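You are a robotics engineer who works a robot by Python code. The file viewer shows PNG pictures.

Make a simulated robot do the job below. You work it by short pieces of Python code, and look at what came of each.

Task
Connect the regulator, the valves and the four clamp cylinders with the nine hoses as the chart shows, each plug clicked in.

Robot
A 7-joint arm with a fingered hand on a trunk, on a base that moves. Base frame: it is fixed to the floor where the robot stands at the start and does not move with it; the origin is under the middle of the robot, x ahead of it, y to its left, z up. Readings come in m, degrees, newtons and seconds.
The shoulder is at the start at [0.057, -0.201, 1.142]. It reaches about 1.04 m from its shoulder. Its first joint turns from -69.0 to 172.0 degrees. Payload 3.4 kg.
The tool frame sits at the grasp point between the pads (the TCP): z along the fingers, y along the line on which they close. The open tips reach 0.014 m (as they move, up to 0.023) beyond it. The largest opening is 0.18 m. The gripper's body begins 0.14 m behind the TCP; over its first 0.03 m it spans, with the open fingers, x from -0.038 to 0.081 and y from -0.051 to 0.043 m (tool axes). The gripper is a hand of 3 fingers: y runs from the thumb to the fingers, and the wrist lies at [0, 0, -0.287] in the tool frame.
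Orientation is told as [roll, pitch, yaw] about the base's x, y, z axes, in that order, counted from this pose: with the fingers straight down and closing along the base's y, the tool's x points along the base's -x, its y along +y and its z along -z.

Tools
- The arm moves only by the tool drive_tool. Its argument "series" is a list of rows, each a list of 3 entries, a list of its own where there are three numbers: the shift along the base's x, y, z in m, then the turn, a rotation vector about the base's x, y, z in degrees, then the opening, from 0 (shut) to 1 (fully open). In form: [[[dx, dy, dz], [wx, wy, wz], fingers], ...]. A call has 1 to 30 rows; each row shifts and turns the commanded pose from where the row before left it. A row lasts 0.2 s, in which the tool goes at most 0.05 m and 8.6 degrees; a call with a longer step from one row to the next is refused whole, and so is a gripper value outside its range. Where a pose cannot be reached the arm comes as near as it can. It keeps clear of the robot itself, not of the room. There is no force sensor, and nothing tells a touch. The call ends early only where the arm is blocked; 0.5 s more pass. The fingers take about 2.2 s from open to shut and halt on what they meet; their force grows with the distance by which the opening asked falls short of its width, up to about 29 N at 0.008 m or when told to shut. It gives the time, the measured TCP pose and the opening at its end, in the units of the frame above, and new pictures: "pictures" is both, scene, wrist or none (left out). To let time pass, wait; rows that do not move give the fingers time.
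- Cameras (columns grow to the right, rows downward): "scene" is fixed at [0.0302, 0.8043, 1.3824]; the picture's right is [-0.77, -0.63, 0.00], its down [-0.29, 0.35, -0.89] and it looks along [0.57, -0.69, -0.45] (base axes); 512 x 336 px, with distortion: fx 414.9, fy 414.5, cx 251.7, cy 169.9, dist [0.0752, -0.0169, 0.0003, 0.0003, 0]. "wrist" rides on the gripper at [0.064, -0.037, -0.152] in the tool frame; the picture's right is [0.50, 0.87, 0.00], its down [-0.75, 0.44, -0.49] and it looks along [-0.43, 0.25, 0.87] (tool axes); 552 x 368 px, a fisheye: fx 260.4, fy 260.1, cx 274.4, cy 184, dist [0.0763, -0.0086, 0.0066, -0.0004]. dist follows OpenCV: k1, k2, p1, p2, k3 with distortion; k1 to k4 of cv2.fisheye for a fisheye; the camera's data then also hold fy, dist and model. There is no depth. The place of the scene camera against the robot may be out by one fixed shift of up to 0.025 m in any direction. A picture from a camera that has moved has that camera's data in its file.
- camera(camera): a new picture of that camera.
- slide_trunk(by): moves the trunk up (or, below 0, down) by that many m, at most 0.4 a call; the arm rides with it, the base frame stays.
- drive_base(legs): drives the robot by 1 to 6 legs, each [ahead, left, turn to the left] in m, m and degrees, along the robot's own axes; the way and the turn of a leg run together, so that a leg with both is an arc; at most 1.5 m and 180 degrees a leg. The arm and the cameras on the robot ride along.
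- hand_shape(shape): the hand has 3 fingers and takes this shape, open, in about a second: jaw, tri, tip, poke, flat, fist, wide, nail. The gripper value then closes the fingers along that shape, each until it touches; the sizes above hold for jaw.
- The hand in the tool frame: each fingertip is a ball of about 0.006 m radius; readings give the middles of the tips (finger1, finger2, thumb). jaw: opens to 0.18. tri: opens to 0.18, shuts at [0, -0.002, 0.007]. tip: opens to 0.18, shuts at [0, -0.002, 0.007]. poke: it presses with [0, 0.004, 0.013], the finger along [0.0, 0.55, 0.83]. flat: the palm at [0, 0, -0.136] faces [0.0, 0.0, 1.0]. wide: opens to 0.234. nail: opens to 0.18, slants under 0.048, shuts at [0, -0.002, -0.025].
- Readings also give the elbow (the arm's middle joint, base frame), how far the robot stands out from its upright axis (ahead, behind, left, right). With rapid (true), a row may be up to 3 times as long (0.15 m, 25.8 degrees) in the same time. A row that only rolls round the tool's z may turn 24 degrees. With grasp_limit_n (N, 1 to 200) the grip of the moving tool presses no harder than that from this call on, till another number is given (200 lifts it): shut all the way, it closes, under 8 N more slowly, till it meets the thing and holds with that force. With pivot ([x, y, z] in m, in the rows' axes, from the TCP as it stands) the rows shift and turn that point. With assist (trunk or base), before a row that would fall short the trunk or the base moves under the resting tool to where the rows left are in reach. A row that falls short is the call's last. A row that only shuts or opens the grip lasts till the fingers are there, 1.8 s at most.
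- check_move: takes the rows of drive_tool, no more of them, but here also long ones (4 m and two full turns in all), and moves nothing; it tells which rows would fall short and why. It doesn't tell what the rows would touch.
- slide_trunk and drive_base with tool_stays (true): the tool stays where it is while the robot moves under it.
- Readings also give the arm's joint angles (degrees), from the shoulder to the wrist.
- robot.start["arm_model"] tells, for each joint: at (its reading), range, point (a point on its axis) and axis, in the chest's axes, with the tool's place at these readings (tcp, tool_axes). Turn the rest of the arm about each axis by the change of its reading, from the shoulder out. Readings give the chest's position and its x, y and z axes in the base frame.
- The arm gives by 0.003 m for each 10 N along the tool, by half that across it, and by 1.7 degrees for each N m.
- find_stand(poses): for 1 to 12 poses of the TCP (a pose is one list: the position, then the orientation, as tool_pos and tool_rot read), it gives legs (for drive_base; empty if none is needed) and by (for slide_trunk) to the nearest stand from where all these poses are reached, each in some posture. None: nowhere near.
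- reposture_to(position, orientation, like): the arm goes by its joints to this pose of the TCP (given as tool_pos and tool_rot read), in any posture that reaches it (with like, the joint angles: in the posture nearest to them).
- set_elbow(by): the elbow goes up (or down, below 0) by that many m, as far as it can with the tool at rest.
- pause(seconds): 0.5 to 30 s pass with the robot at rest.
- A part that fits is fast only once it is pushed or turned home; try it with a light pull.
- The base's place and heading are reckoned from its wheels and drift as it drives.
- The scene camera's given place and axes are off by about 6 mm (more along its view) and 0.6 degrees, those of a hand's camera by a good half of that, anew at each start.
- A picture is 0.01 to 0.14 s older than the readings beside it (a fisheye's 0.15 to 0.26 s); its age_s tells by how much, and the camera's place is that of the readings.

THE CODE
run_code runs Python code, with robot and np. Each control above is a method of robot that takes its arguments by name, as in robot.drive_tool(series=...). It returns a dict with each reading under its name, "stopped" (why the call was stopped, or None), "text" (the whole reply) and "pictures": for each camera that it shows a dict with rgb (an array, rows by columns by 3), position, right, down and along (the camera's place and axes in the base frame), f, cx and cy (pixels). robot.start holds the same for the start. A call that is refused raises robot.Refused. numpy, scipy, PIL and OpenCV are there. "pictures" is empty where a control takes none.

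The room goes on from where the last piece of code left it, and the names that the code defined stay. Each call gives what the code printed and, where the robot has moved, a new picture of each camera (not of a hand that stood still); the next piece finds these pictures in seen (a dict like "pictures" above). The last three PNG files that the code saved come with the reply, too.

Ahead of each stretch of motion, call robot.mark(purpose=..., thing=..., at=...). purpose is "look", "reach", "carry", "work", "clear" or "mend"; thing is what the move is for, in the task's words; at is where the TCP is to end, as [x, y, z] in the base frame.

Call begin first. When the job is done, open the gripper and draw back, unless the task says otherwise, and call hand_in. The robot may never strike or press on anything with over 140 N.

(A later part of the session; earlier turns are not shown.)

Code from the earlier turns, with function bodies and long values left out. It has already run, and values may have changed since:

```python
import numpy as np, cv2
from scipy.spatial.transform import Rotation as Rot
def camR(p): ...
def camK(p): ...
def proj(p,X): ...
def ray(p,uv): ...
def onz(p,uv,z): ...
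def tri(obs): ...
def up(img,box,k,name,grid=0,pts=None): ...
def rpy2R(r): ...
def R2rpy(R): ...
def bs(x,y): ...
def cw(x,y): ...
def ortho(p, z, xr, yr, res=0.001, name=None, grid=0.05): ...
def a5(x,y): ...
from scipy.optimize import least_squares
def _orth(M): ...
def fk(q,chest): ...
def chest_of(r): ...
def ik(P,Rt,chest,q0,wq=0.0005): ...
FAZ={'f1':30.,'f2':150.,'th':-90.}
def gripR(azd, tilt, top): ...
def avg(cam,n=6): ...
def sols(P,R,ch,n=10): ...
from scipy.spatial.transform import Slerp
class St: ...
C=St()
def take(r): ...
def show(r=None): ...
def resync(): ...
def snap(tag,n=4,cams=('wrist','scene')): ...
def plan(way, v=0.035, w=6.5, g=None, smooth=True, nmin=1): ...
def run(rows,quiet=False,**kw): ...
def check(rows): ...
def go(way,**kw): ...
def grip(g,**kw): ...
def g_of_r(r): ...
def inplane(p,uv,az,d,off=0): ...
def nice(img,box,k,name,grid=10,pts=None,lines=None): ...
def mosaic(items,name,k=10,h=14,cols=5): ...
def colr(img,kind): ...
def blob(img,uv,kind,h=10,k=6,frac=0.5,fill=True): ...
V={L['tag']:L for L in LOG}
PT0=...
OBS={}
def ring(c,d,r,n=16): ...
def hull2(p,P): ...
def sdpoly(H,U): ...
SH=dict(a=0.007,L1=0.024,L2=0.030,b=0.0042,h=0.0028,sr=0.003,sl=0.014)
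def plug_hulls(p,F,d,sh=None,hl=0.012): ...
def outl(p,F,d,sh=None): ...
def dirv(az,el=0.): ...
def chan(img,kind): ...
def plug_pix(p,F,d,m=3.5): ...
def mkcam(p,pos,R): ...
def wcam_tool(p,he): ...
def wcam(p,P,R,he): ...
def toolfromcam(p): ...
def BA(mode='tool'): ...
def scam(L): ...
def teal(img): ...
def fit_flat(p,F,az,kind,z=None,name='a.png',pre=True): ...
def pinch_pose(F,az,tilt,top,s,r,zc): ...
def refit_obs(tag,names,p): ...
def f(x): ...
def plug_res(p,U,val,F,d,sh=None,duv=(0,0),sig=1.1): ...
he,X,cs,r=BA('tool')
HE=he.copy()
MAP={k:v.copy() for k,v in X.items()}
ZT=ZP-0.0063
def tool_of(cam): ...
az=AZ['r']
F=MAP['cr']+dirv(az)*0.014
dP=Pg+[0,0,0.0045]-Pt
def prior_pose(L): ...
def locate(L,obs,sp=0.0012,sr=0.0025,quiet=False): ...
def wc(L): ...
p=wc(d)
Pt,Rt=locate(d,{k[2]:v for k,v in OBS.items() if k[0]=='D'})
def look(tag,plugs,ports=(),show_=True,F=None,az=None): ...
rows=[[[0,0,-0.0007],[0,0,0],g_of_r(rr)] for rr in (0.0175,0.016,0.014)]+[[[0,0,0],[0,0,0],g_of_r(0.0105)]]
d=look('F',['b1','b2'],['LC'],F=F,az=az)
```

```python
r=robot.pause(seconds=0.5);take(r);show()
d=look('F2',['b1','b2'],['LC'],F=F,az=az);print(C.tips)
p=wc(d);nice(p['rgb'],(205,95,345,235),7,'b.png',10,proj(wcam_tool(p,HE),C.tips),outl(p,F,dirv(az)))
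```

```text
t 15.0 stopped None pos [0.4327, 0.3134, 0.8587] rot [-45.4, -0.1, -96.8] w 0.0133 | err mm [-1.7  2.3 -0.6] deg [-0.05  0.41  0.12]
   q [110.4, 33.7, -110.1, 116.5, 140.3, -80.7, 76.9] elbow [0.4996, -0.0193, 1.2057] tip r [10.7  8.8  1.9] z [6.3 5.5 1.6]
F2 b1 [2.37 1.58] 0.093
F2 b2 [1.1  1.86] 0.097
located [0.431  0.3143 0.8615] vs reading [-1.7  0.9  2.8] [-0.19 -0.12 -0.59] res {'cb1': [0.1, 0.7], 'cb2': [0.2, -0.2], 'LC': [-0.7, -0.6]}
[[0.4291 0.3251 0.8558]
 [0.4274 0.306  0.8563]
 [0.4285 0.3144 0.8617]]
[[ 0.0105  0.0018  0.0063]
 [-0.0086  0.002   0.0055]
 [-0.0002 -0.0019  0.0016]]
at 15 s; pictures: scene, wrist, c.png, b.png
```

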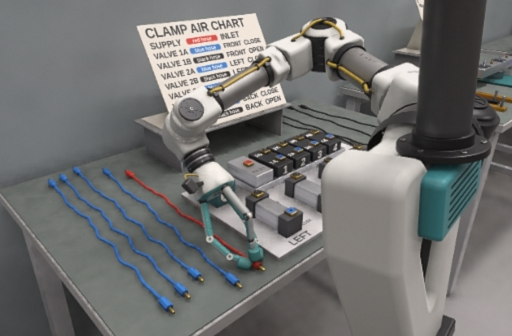

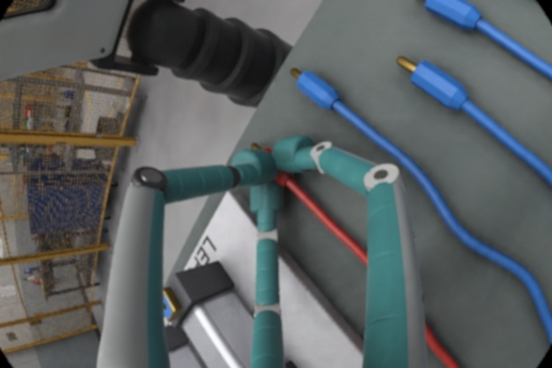

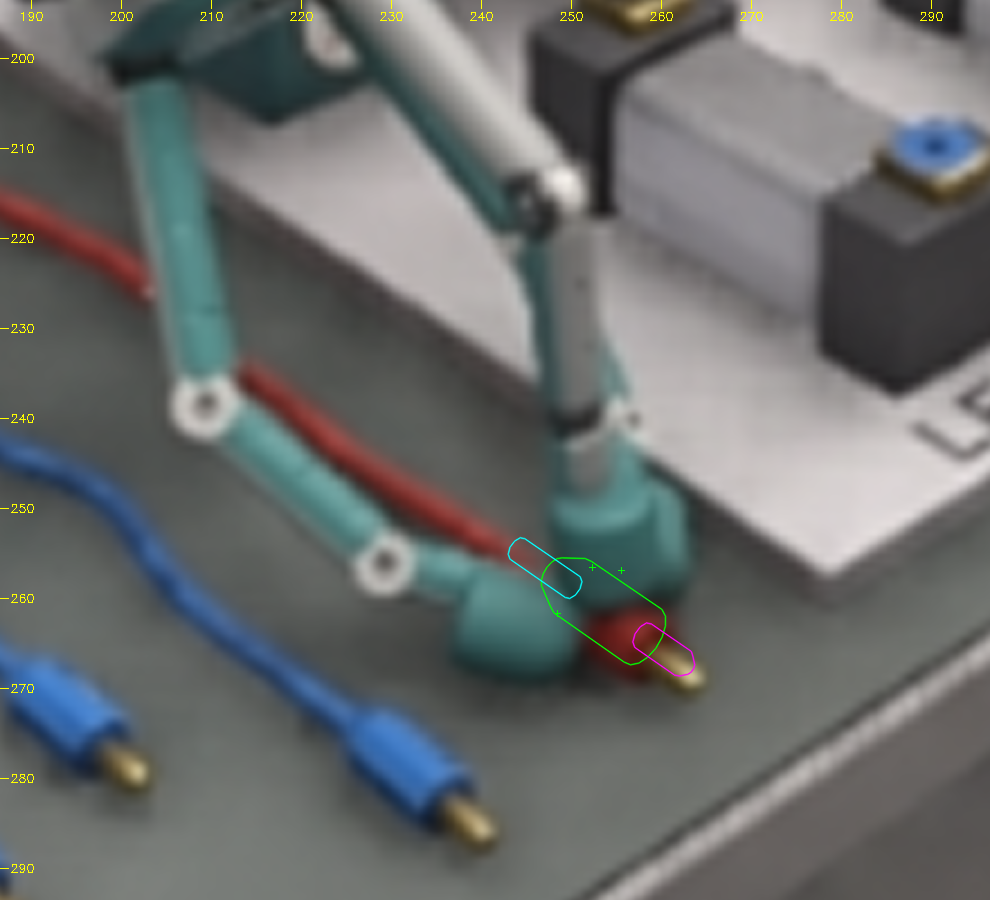

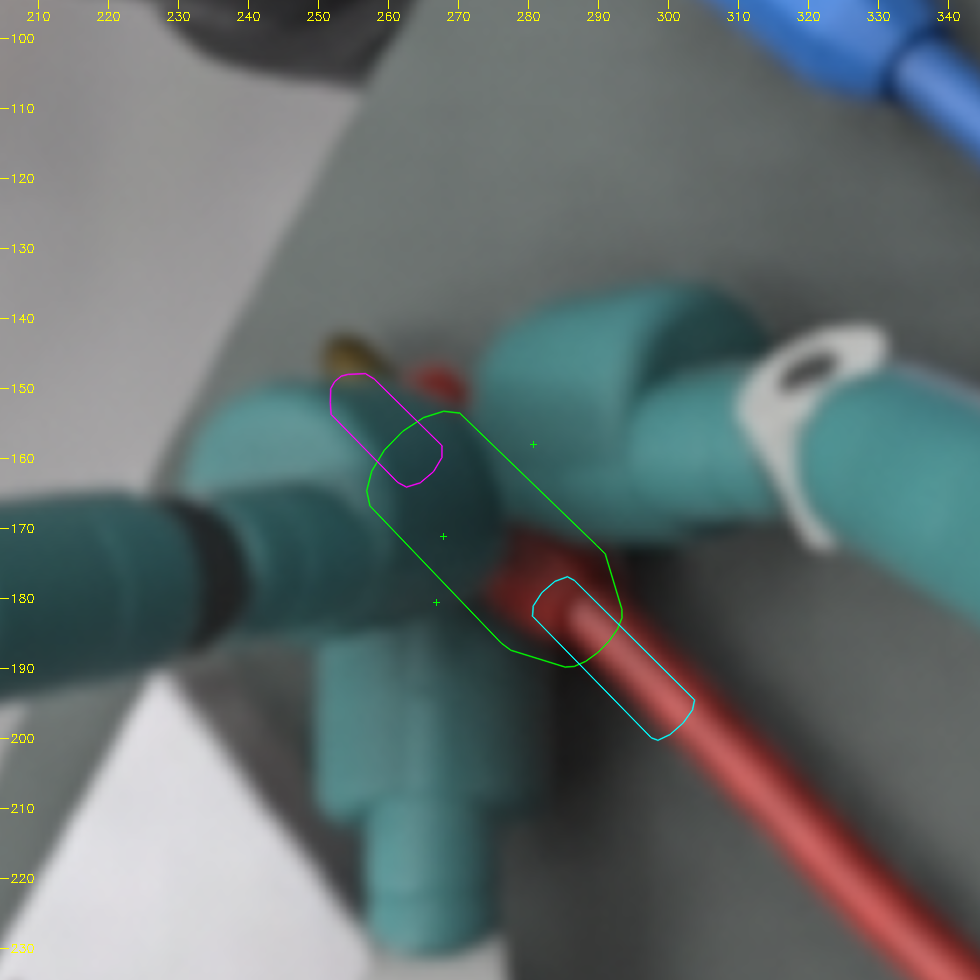

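```python
robot.mark(purpose='mend',thing='red hose plug',at=C.cp.round(3).tolist())
run([[[0,0,0.0015],[0,0,0],g_of_r(0.019)],[[0,0,0],[0,0,0],g_of_r(0.019)]])
d=look('G',['b1','b2'],['LC'],F=F,az=az);print(C.tips)
F,az=fit_flat(wc(d),F,az,'r')
```

```text
t 16.0 stopped None pos [0.4324, 0.3129, 0.8614] rot [-45.4, -0.2, -96.9] w 0.0284 | err mm [-2.   1.8  0.6] deg [-0.15  0.42  0.02]
   q [110.5, 33.8, -110.0, 116.5, 140.3, -80.8, 76.9] elbow [0.4996, -0.0193, 1.2057] tip r [21.6 21.4 20.2] z [7.8 7.9 6.5]
G b1 [0.86 0.58] 0.086
G b2 [-0.29  0.61] 0.092
located [0.4321 0.3137 0.8623] vs reading [-0.3  0.8  0.9] [-0.03 -0.01 -0.08] res {'cb1': [-0.1, 0.0], 'cb2': [0.2, 0.0], 'LC': [-0.1, -0.1]}
[[0.4365 0.3319 0.849 ]
 [0.4323 0.2954 0.8487]
 [0.4135 0.3164 0.8721]]
[[ 0.0186  0.0109  0.0078]
 [-0.0181  0.0114  0.0079]
 [ 0.0004 -0.0202  0.0065]]
plug F [0.4134 0.3152 0.8513] az 171.1 rms 0.124
at 16 s; pictures: scene, wrist, b.png, c.png, a.png
```

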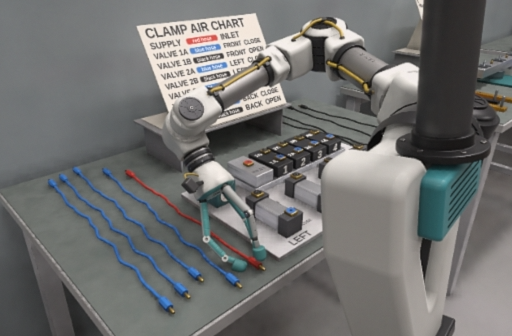

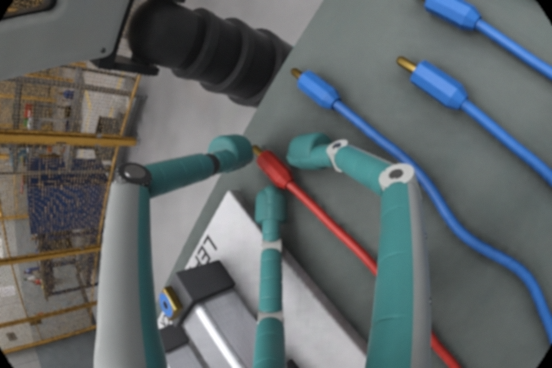

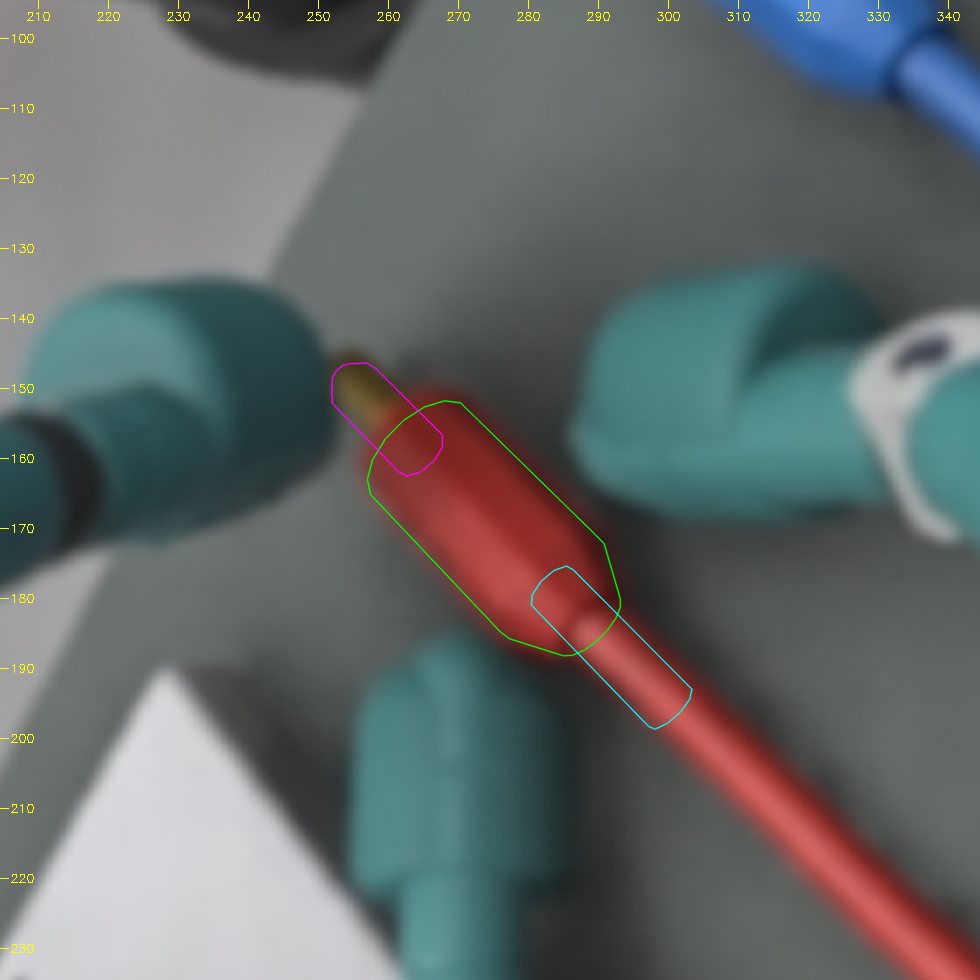

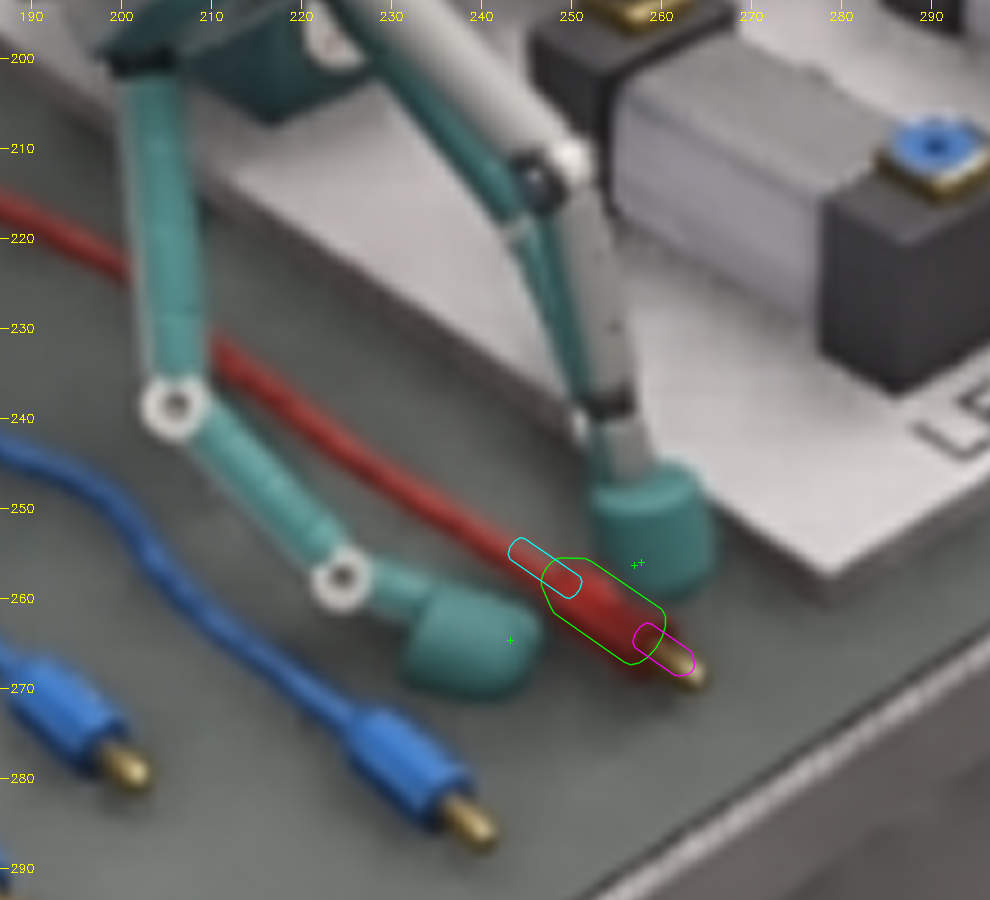

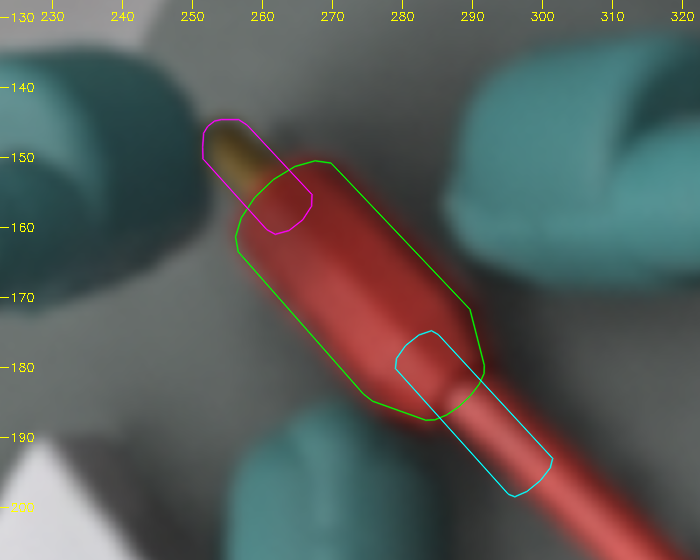

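```python
robot.mark(purpose='reach',thing='red hose plug',at=C.cp.round(3).tolist())
rows=[[[-0.0003,0,-0.0009],[0,0,0],g_of_r(rr)] for rr in (0.0175,0.016,0.0145)]+[[[0,0,0],[0,0,0],g_of_r(0.0105)]]
run(rows,grasp_limit_n=4)
d=look('H',['b1','b2'],['LC'],F=F,az=az);print(C.tips)
```

```text
t 22.0 stopped None pos [0.4317, 0.3121, 0.8579] rot [-45.4, -0.2, -96.9] w 0.0173 | err mm [-1.8  1.  -0.2] deg [-0.15  0.42  0.02]
   q [110.3, 33.9, -110.1, 116.7, 140.0, -80.5, 76.9] elbow [0.5011, -0.0199, 1.2019] tip r [13.1 12.5  9.9] z [5.6 6.  5.7]
H b1 [1.98 0.18] 0.089
H b2 [0.87 0.14] 0.095
located [0.4307 0.3131 0.8599] vs reading [-1.  1.  2.] [-0.11 -0.08 -0.34] res {'cb1': [-0.1, 0.4], 'cb2': [0.3, -0.1], 'LC': [-0.4, -0.4]}
[[0.4318 0.325  0.8522]
 [0.4289 0.302  0.8517]
 [0.4197 0.3144 0.8629]]
[[ 0.012   0.0052  0.0056]
 [-0.0112  0.0056  0.006 ]
 [-0.0001 -0.0099  0.0057]]
at 24 s; pictures: scene, wrist, b.png, c.png
```

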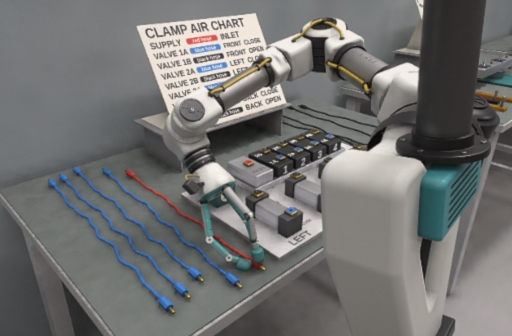

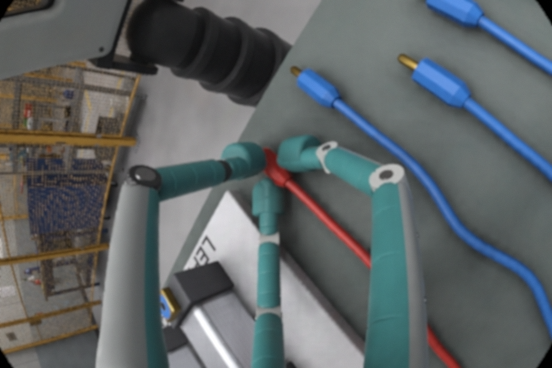

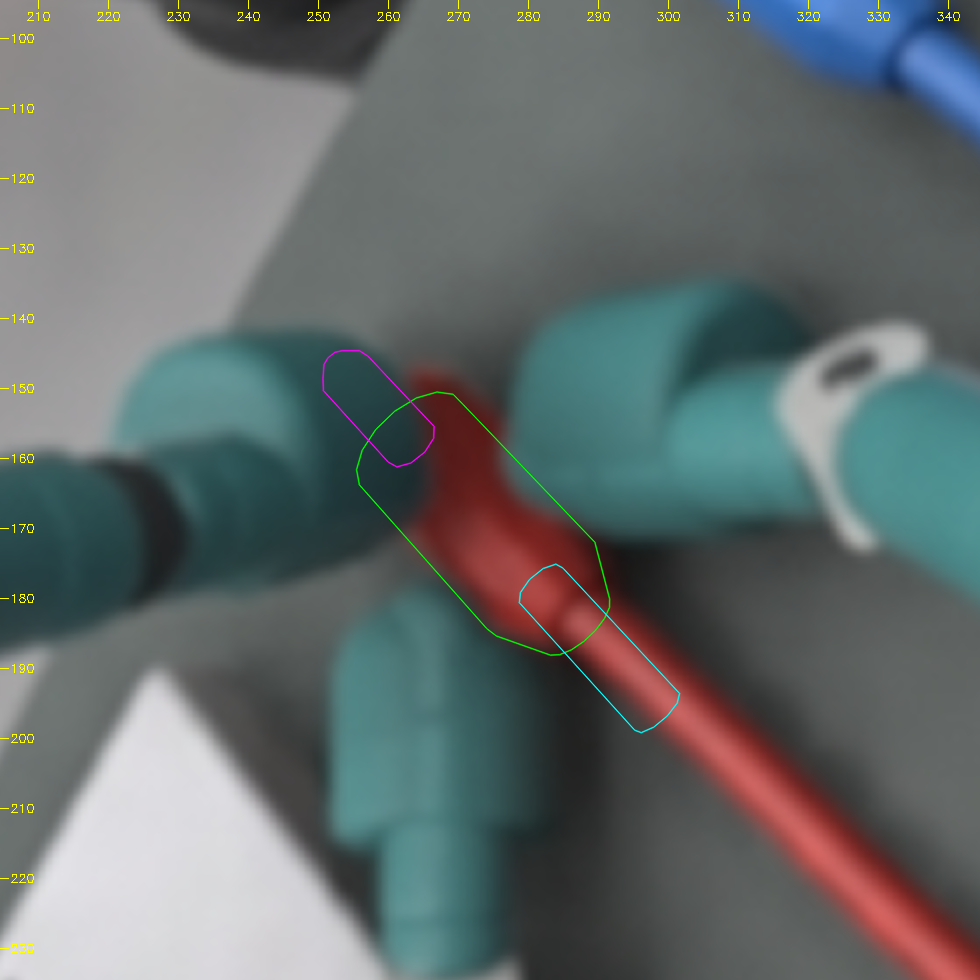

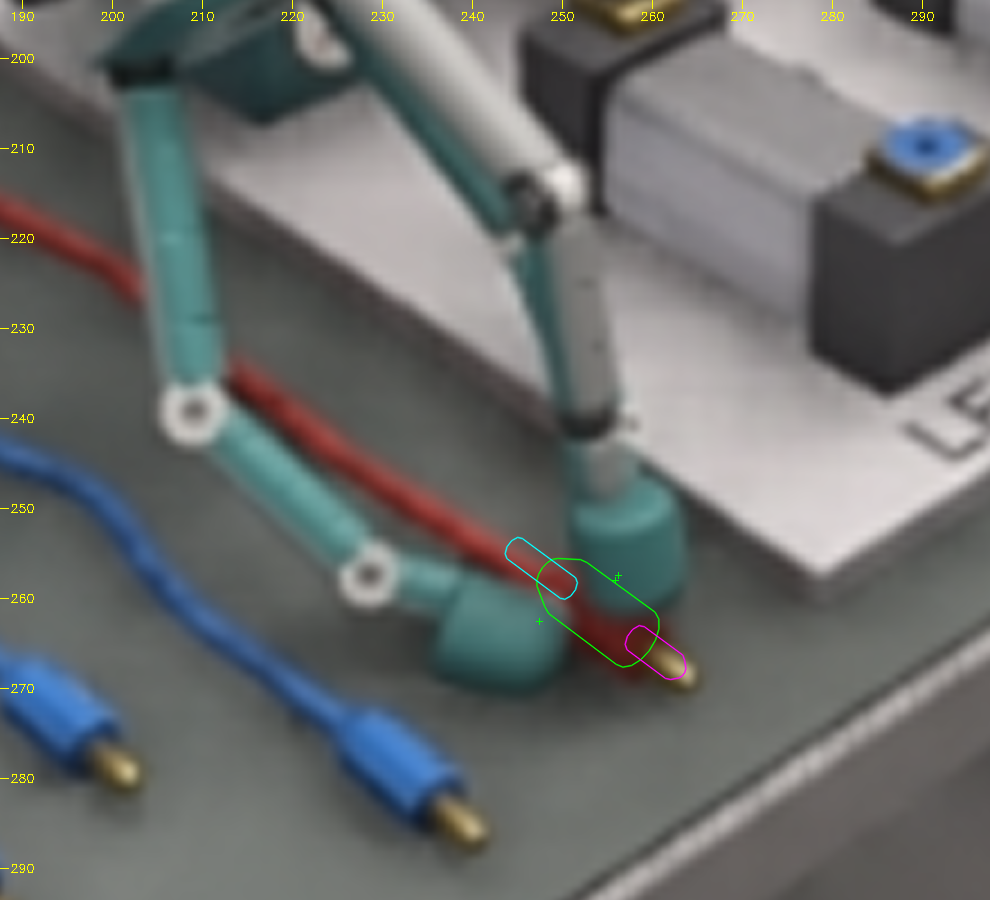

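```python
robot.mark(purpose='carry',thing='red hose plug',at=(C.cp+[0.005,0,0.04]).round(3).tolist())
go([(C.cp+[0.005,0,0.04],None)],v=0.01)
def hand(tag,n=5):
    d=snap(tag,n=n);V[tag]=d;p=wc(d);Pt,Rt=prior_pose(d)
    nice(p['rgb'],(215,110,335,220),8,'b.png',10,proj(wcam_tool(p,HE),C.tips))
    p=scam(d);c=proj(p,Pt)[0];nice(p['rgb'],(c[0]-60,c[1]-50,c[0]+50,c[1]+45),9,'c.png',10,proj(p,Pt+C.tips@Rt.T))
    print(C.tips);return d
d=hand('I')
```

```text
t 25.6 stopped None pos [0.4374, 0.3122, 0.897] rot [-45.4, -0.2, -96.9] w 0.0173 | err mm [-1.1  1.1 -1.1] deg [-0.15  0.42  0.02]
   q [113.1, 34.6, -107.2, 116.2, 143.6, -84.0, 78.2] elbow [0.4917, -0.0214, 1.2226] tip r [13.1 12.5  9.9] z [5.6 6.  5.7]
[[ 0.012   0.0052  0.0056]
 [-0.0112  0.0056  0.006 ]
 [-0.0001 -0.0099  0.0057]]
at 26 s; pictures: scene, wrist, b.png, c.png
```

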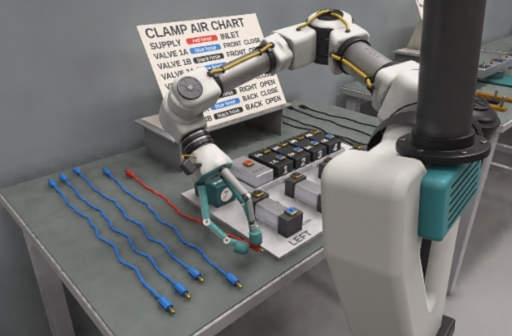

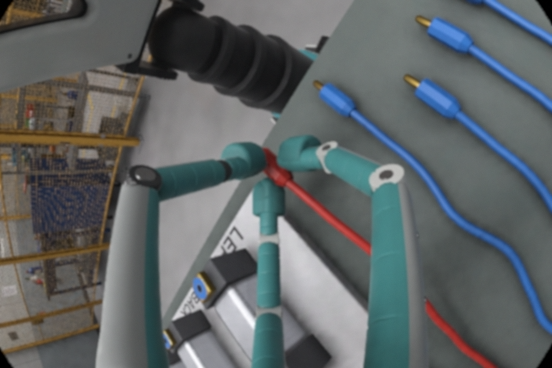

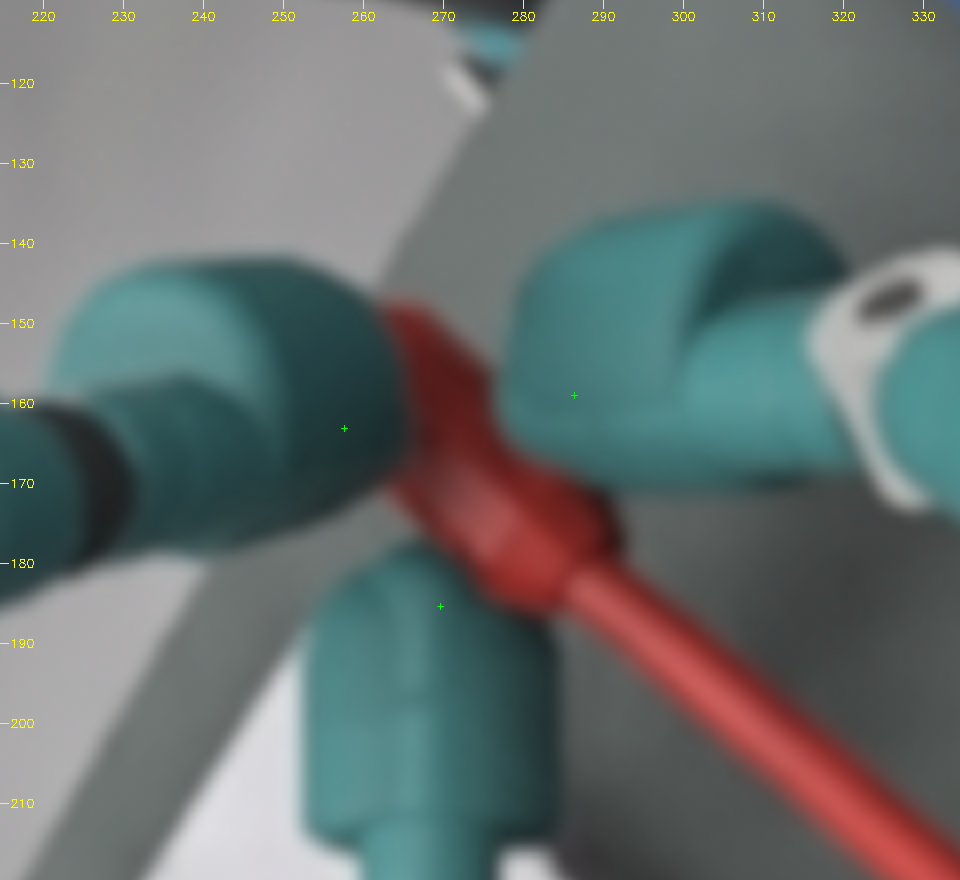

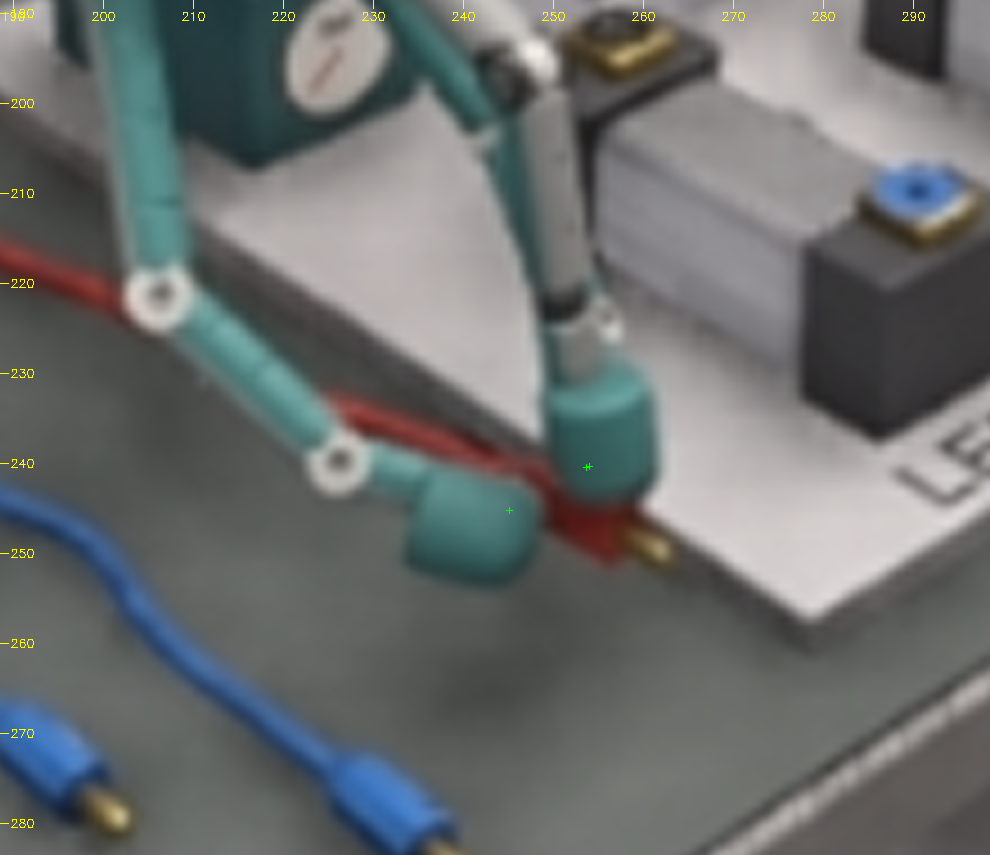

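```python
grip(0.0,grasp_limit_n=9)
d=hand('J')
```

```text
t 26.4 stopped None pos [0.4374, 0.3123, 0.897] rot [-45.4, -0.2, -96.9] w 0.0146 | err mm [-1.1  1.2 -1.1] deg [-0.15  0.42  0.02]
   q [113.1, 34.6, -107.2, 116.1, 143.7, -84.1, 78.2] elbow [0.4917, -0.0214, 1.2226] tip r [12.2 11.7  7.6] z [6.1 6.2 4.8]
[[ 0.0115  0.0041  0.0061]
 [-0.0114  0.0028  0.0062]
 [ 0.0002 -0.0076  0.0048]]
at 26 s; pictures: scene, wrist, b.png, c.png
```

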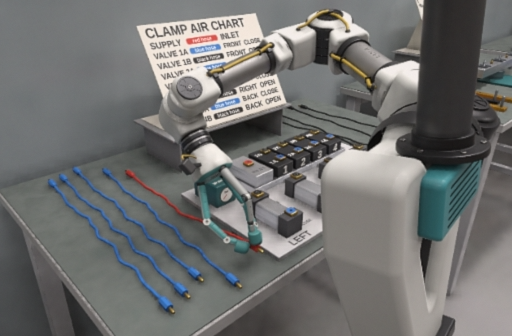

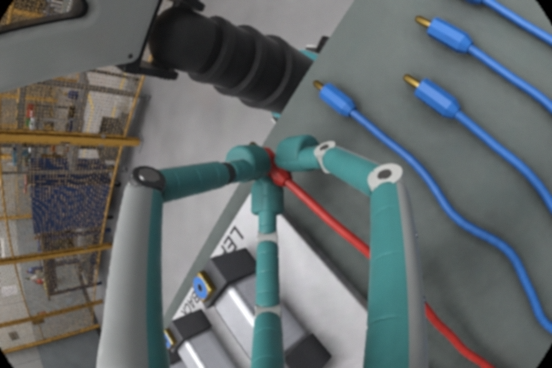

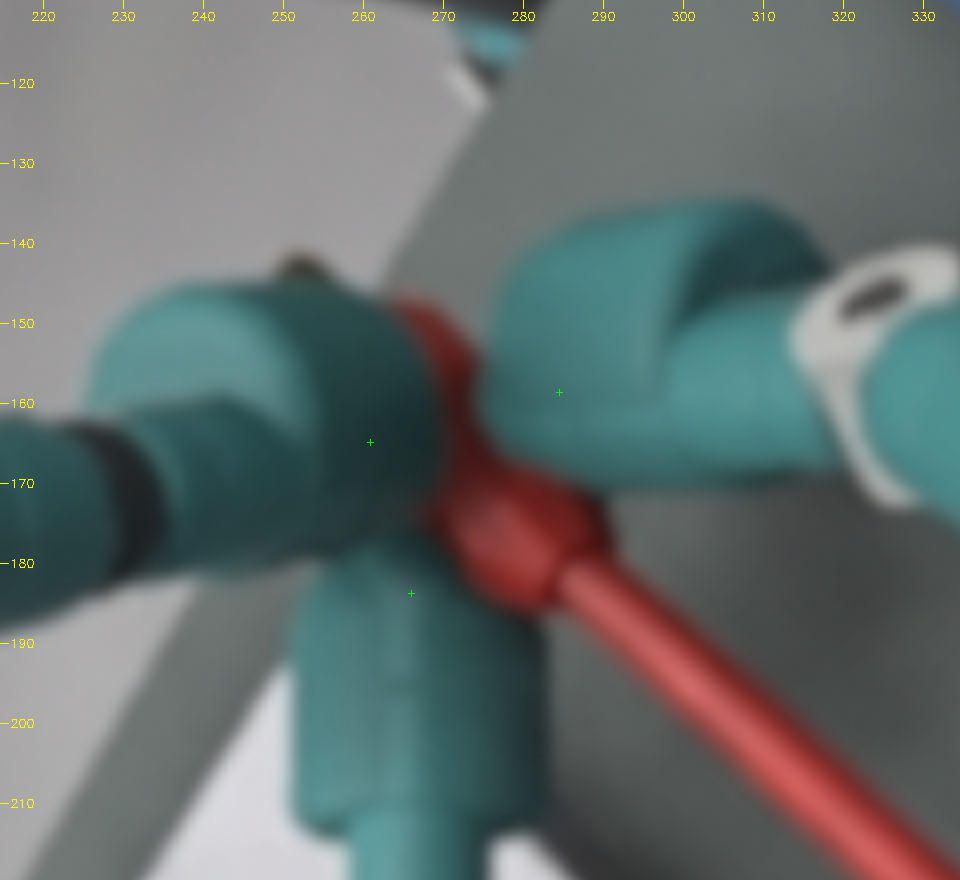

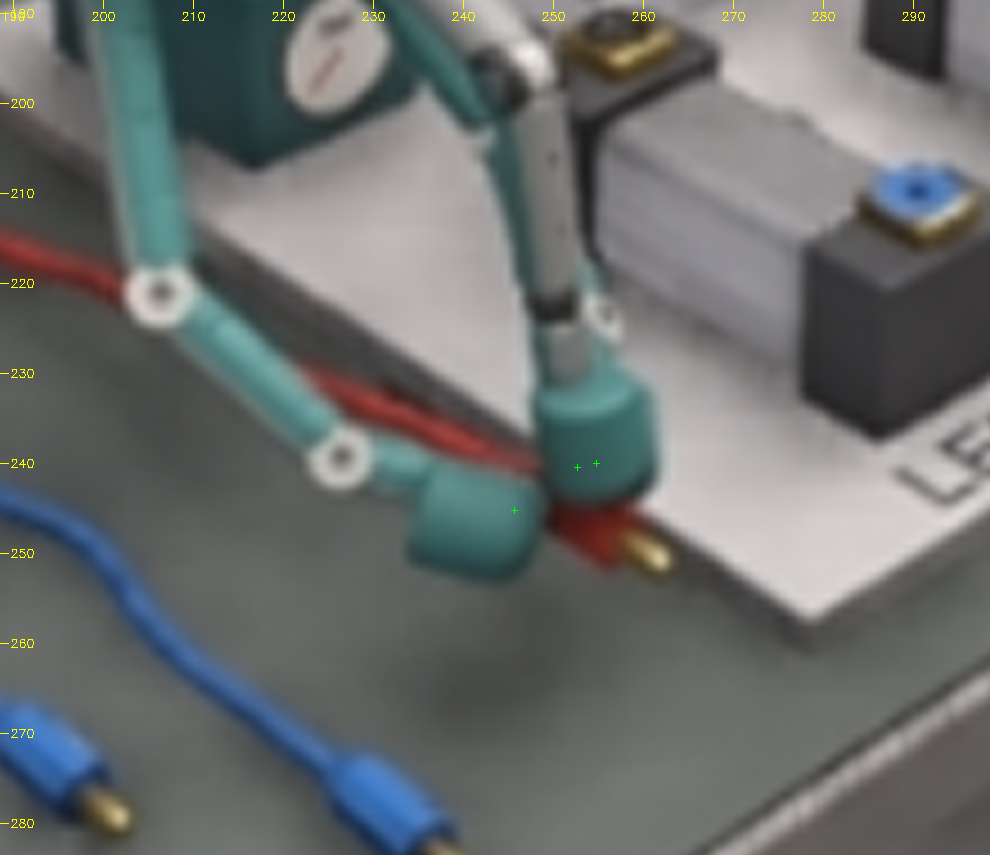

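```python
def ax_of(top,pit,yaw):
    a=np.radians(FAZ[top]);u=np.array([np.cos(a),np.sin(a),0]);z=np.array([0,0,1.]);v=np.cross(z,u)
    p,y=np.radians(pit),np.radians(yaw)
    return np.cos(y)*(np.cos(p)*z+np.sin(p)*u)+np.sin(y)*v
def linedist(P,F,a): 
    D=np.atleast_2d(P)-F;return np.linalg.norm(D-np.outer(D@a,a),axis=1)
def fit_hand(L,top,kind,tip_uv=None,rear_uv=None,x0=None,extra=None,name='a.png',use_mask=True,s0=0.0185):
    p=wcam_tool(L['wrist'],HE);tips=L['tips'];it={'f1':0,'f2':1,'th':2}[top];side=[i for i in range(3) if i!=it];mid=tips[side].mean(0)
    if x0 is None: x0=np.r_[mid+ax_of(top,42,0)*s0,0.042,0]
    x=np.array(x0,float);ch_=chan(p['rgb'],kind);bad=cv2.dilate(teal(p['rgb']).astype(np.uint8),np.ones((5,5)))>0
    for k in range(2):
        U=plug_pix(p,x[:3],ax_of(top,x[3]*1000,x[4]*1000),4);U=U[~bad[U[:,1],U[:,0]]]
        hose=plug_hulls(p,x[:3],ax_of(top,x[3]*1000,x[4]*1000),hl=0.02)[1];U=U[sdpoly(hose,U.astype(float))<-3];val=ch_[U[:,1],U[:,0]]
        def f(x):
            F=x[:3];a=ax_of(top,x[3]*1000,x[4]*1000);r=[]
            if use_mask: r+=list(plug_res(p,U,val,F,a,sig=1.6)/0.5)
            dd=linedist(tips,F,a);r+=[(dd[side[0]]-dd[side[1]])/0.0012,(dd[it]-0.0116)/0.0009,(dd[side].mean()-0.0116)/0.001]
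            n=np.cross(tips[side[0]]-tips[side[1]],a);n/=np.linalg.norm(n);r+=[((mid-F)@n)/0.0025,x[4]/0.004,(x[3]-0.042)/0.008,((F-mid)@a-s0)/0.003]
            if tip_uv is not None: r+=list((proj(p,F+a*(SH['sl']-SH['sr']))[0]-tip_uv)/0.5)
            if rear_uv is not None: r+=list((proj(p,F-a*SH['L2'])[0]-rear_uv)/0.7)
            if extra: r+=list(extra(F,a))
            return np.array(r)
        r=least_squares(f,x,x_scale=0.001);x=r.x
    F=x[:3];a=ax_of(top,x[3]*1000,x[4]*1000);cov=np.linalg.inv(r.jac.T@r.jac)
    print('F',(F*1000).round(1),'pitch,yaw',(x[3:]*1000).round(1),'tip',((F+a*SH['sl'])*1000).round(1),'s',round((F-mid)@a*1000,1),'dist',(linedist(tips,F,a)*1000).round(1),'sd',(np.sqrt(np.diag(cov))*1000).round(1))
    if name:
        c=proj(p,F-a*0.008)[0];nice(p['rgb'],(c[0]-40,c[1]-38,c[0]+40,c[1]+38),10,name,10,None,outl(p,F,a))
    return F,a,x
Fh,ah,xh=fit_hand(d,'th','r',tip_uv=(252.6,145.3),rear_uv=(285.8,181.5))
Pt,Rt=prior_pose(d);p=scam(d);c=proj(p,Pt)[0];nice(p['rgb'],(c[0]-25,c[1]-20,c[0]+25,c[1]+20),16,'c.png',10,None,outl(p,Pt+[0,0,0.002]+Rt@Fh,Rt@ah))
```

```text
F [ 1.1 -8.  19.4] pitch,yaw [48.2  4.5] tip [  2.2 -18.4  28.7] s 17.4 dist [11.9 11.4 10.6] sd [0.4 0.3 0.8 1.7 1. ]
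at 26 s; pictures: a.png, c.png
```

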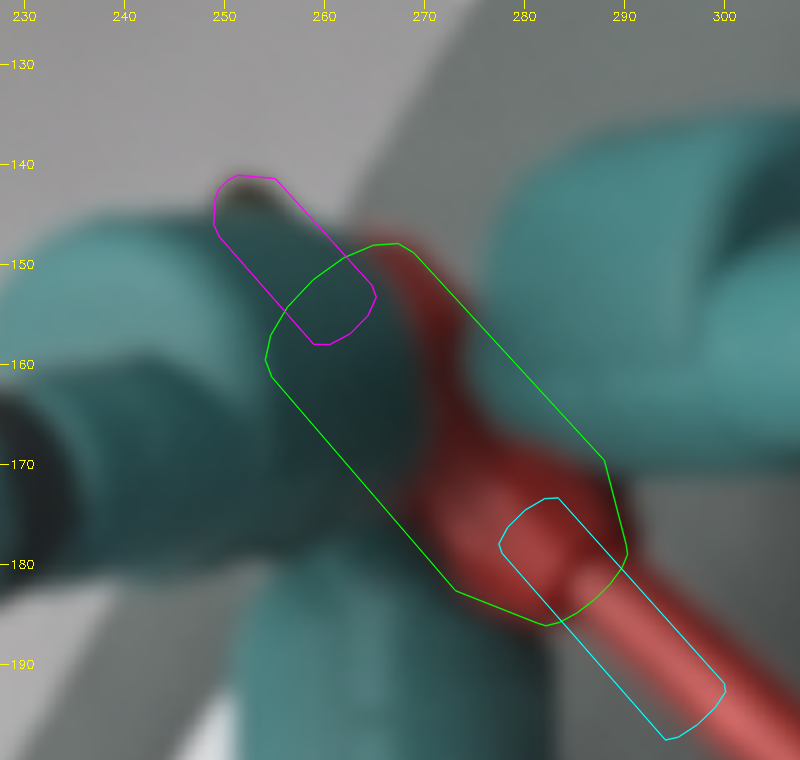

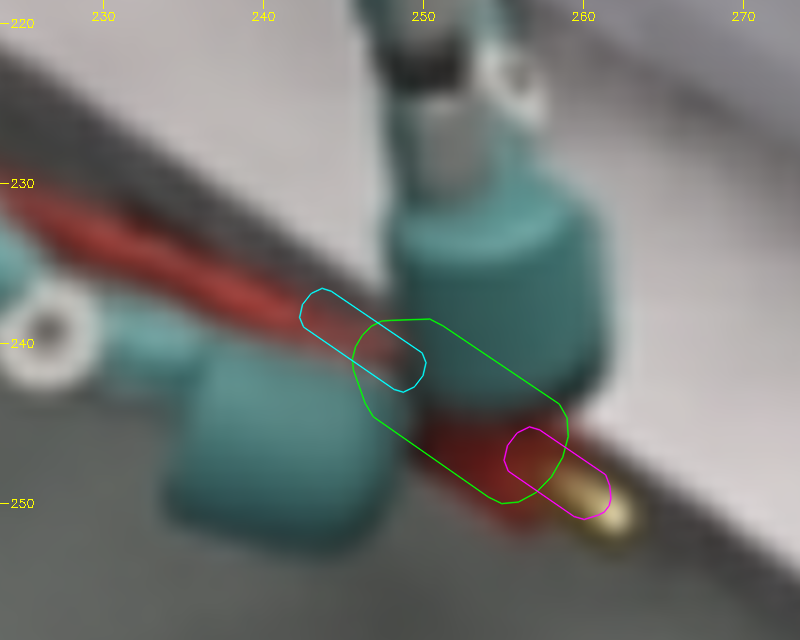

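```python
def ins_R(a,phi):
    a=a/np.linalg.norm(a);z=np.array([0,0,1.]);h=z-(z@a)*a;h/=np.linalg.norm(h)
    A=np.c_[a,h,np.cross(a,h)];k=np.array([0,0,-1.]);H=dirv(phi);B=np.c_[k,H,np.cross(k,H)]
    return B@A.T
def sim(rows,every=2):
    c=chest_of(C.r);q=C.q.copy();P=C.cp.copy();R=C.cR.copy()
    for i,(d_,w_,g_) in enumerate(rows):
        P=P+d_;R=Rot.from_rotvec(np.radians(w_)).as_matrix()@R
        q,e1,e2=ik(P,R,c,q,0.01)
        if i%every==0 or i==len(rows)-1: print(i,P.round(3),q.round(0),round(e1,1),round(e2,1),'elb',fk(q,c)[2][3].round(2),'wr',(P-0.287*R[:,2]).round(2))
ah=ax_of('th',44,1);tiph=np.array([0.0013,-0.0179,0.0307])
Ri=ins_R(ah,70);Pi=MAP['SUP']+[0,0,0.03]-Ri@tiph
print(Pi,R2rpy(Ri),np.degrees(Rot.from_matrix(Ri@C.cR.T).as_rotvec()))
def mid(Ra,Rb,t): return Slerp([0,1],Rot.from_matrix([Ra,Rb]))(t).as_matrix()
way=[(np.array([0.50,0.30,0.97]),mid(C.cR,Ri,0.3)),(np.array([0.62,0.24,1.01]),mid(C.cR,Ri,0.75)),(Pi,Ri)]
rows=plan(way,v=0.03,w=7);print(len(rows),check(rows));sim(rows)
```

```text
[0.66203796 0.18173113 0.98330274] [ 44.          -1.         -18.96463497] [ 49.72138853 -80.99004338  61.47620535]
18 every row is in reach
fingertips at the last pose, as now bent (base frame): [[0.652, 0.194, 0.981], [0.673, 0.186, 0.981], [0.66, 0.182, 0.975]]
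0 [0.446 0.31  0.907] [ 114.   35. -106.  116.  143.  -85.   76.] 0.0 0.0 elb [ 0.49 -0.03  1.23] wr [0.64 0.29 1.12]
2 [0.469 0.306 0.933] [ 118.   38. -103.  119.  139.  -85.   70.] 0.0 0.0 elb [ 0.48 -0.04  1.25] wr [0.63 0.28 1.17]
4 [0.493 0.301 0.961] [121.  41. -99. 121. 134. -85.  63.] 0.0 0.0 elb [ 0.46 -0.06  1.26] wr [0.61 0.27 1.22]
6 [0.522 0.289 0.977] [122.  45. -96. 124. 129. -85.  54.] 0.0 0.0 elb [ 0.44 -0.09  1.26] wr [0.6  0.24 1.25]
8 [0.553 0.273 0.988] [122.  51. -94. 126. 123. -82.  43.] 0.0 0.0 elb [ 0.42 -0.11  1.25] wr [0.6  0.21 1.26]
10 [0.585 0.258 0.998] [121.  57. -92. 127. 118. -79.  30.] 0.0 0.0 elb [ 0.39 -0.14  1.23] wr [0.59 0.17 1.27]
12 [0.615 0.241 1.007] [118.  63. -91. 128. 114. -74.  16.] 0.0 0.0 elb [ 0.36 -0.16  1.21] wr [0.59 0.12 1.27]
14 [0.637 0.216 0.999] [115.  70. -90. 128. 112. -67.  -1.] 0.0 0.0 elb [ 0.33 -0.19  1.19] wr [0.59 0.07 1.24]
16 [0.656 0.19  0.987] [110.  76. -90. 126. 114. -59. -22.] 0.0 0.0 elb [ 0.29 -0.2   1.16] wr [0.59 0.01 1.2 ]
17 [0.662 0.182 0.983] [109.  77. -90. 124. 116. -57. -28.] 0.0 0.0 elb [ 0.29 -0.2   1.16] wr [ 0.59 -0.01  1.19]
at 26 s; pictures: scene, wrist
```

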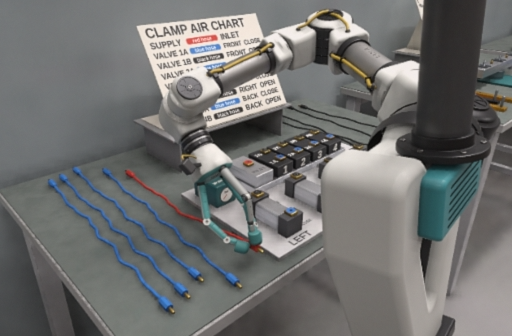

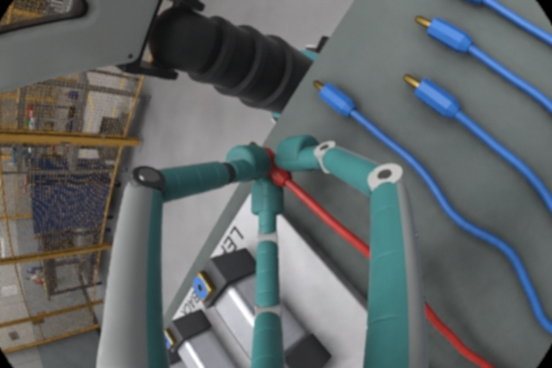

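```python
robot.mark(purpose='carry',thing='red hose plug to SUPPLY',at=Pi.round(3).tolist())
run(rows)
d=hand('K',8)
up(d['wrist']['rgb'],(0,0,552,368),2.6,'a.png',grid=20,pts=proj(wc(d),[MAP[n] for n in PT0]))
```

```text
t 30.6 stopped None pos [0.6623, 0.185, 0.9841] rot [43.8, -1.1, -19.0] w 0.0 | err mm [0.3 3.3 0.8] deg [-0.22 -0.03 -0.04]
   q [106.2, 77.1, -88.1, 125.0, 114.9, -57.2, -26.6] elbow [0.2836, -0.1991, 1.1599] tip r [5.1 5.3 3.8] z [6.1 7.6 7.3]
[[ 0.0042  0.0029  0.0061]
 [-0.0044  0.003   0.0076]
 [-0.0003 -0.0038  0.0073]]
at 31 s; pictures: scene, wrist, b.png, c.png, a.png
```

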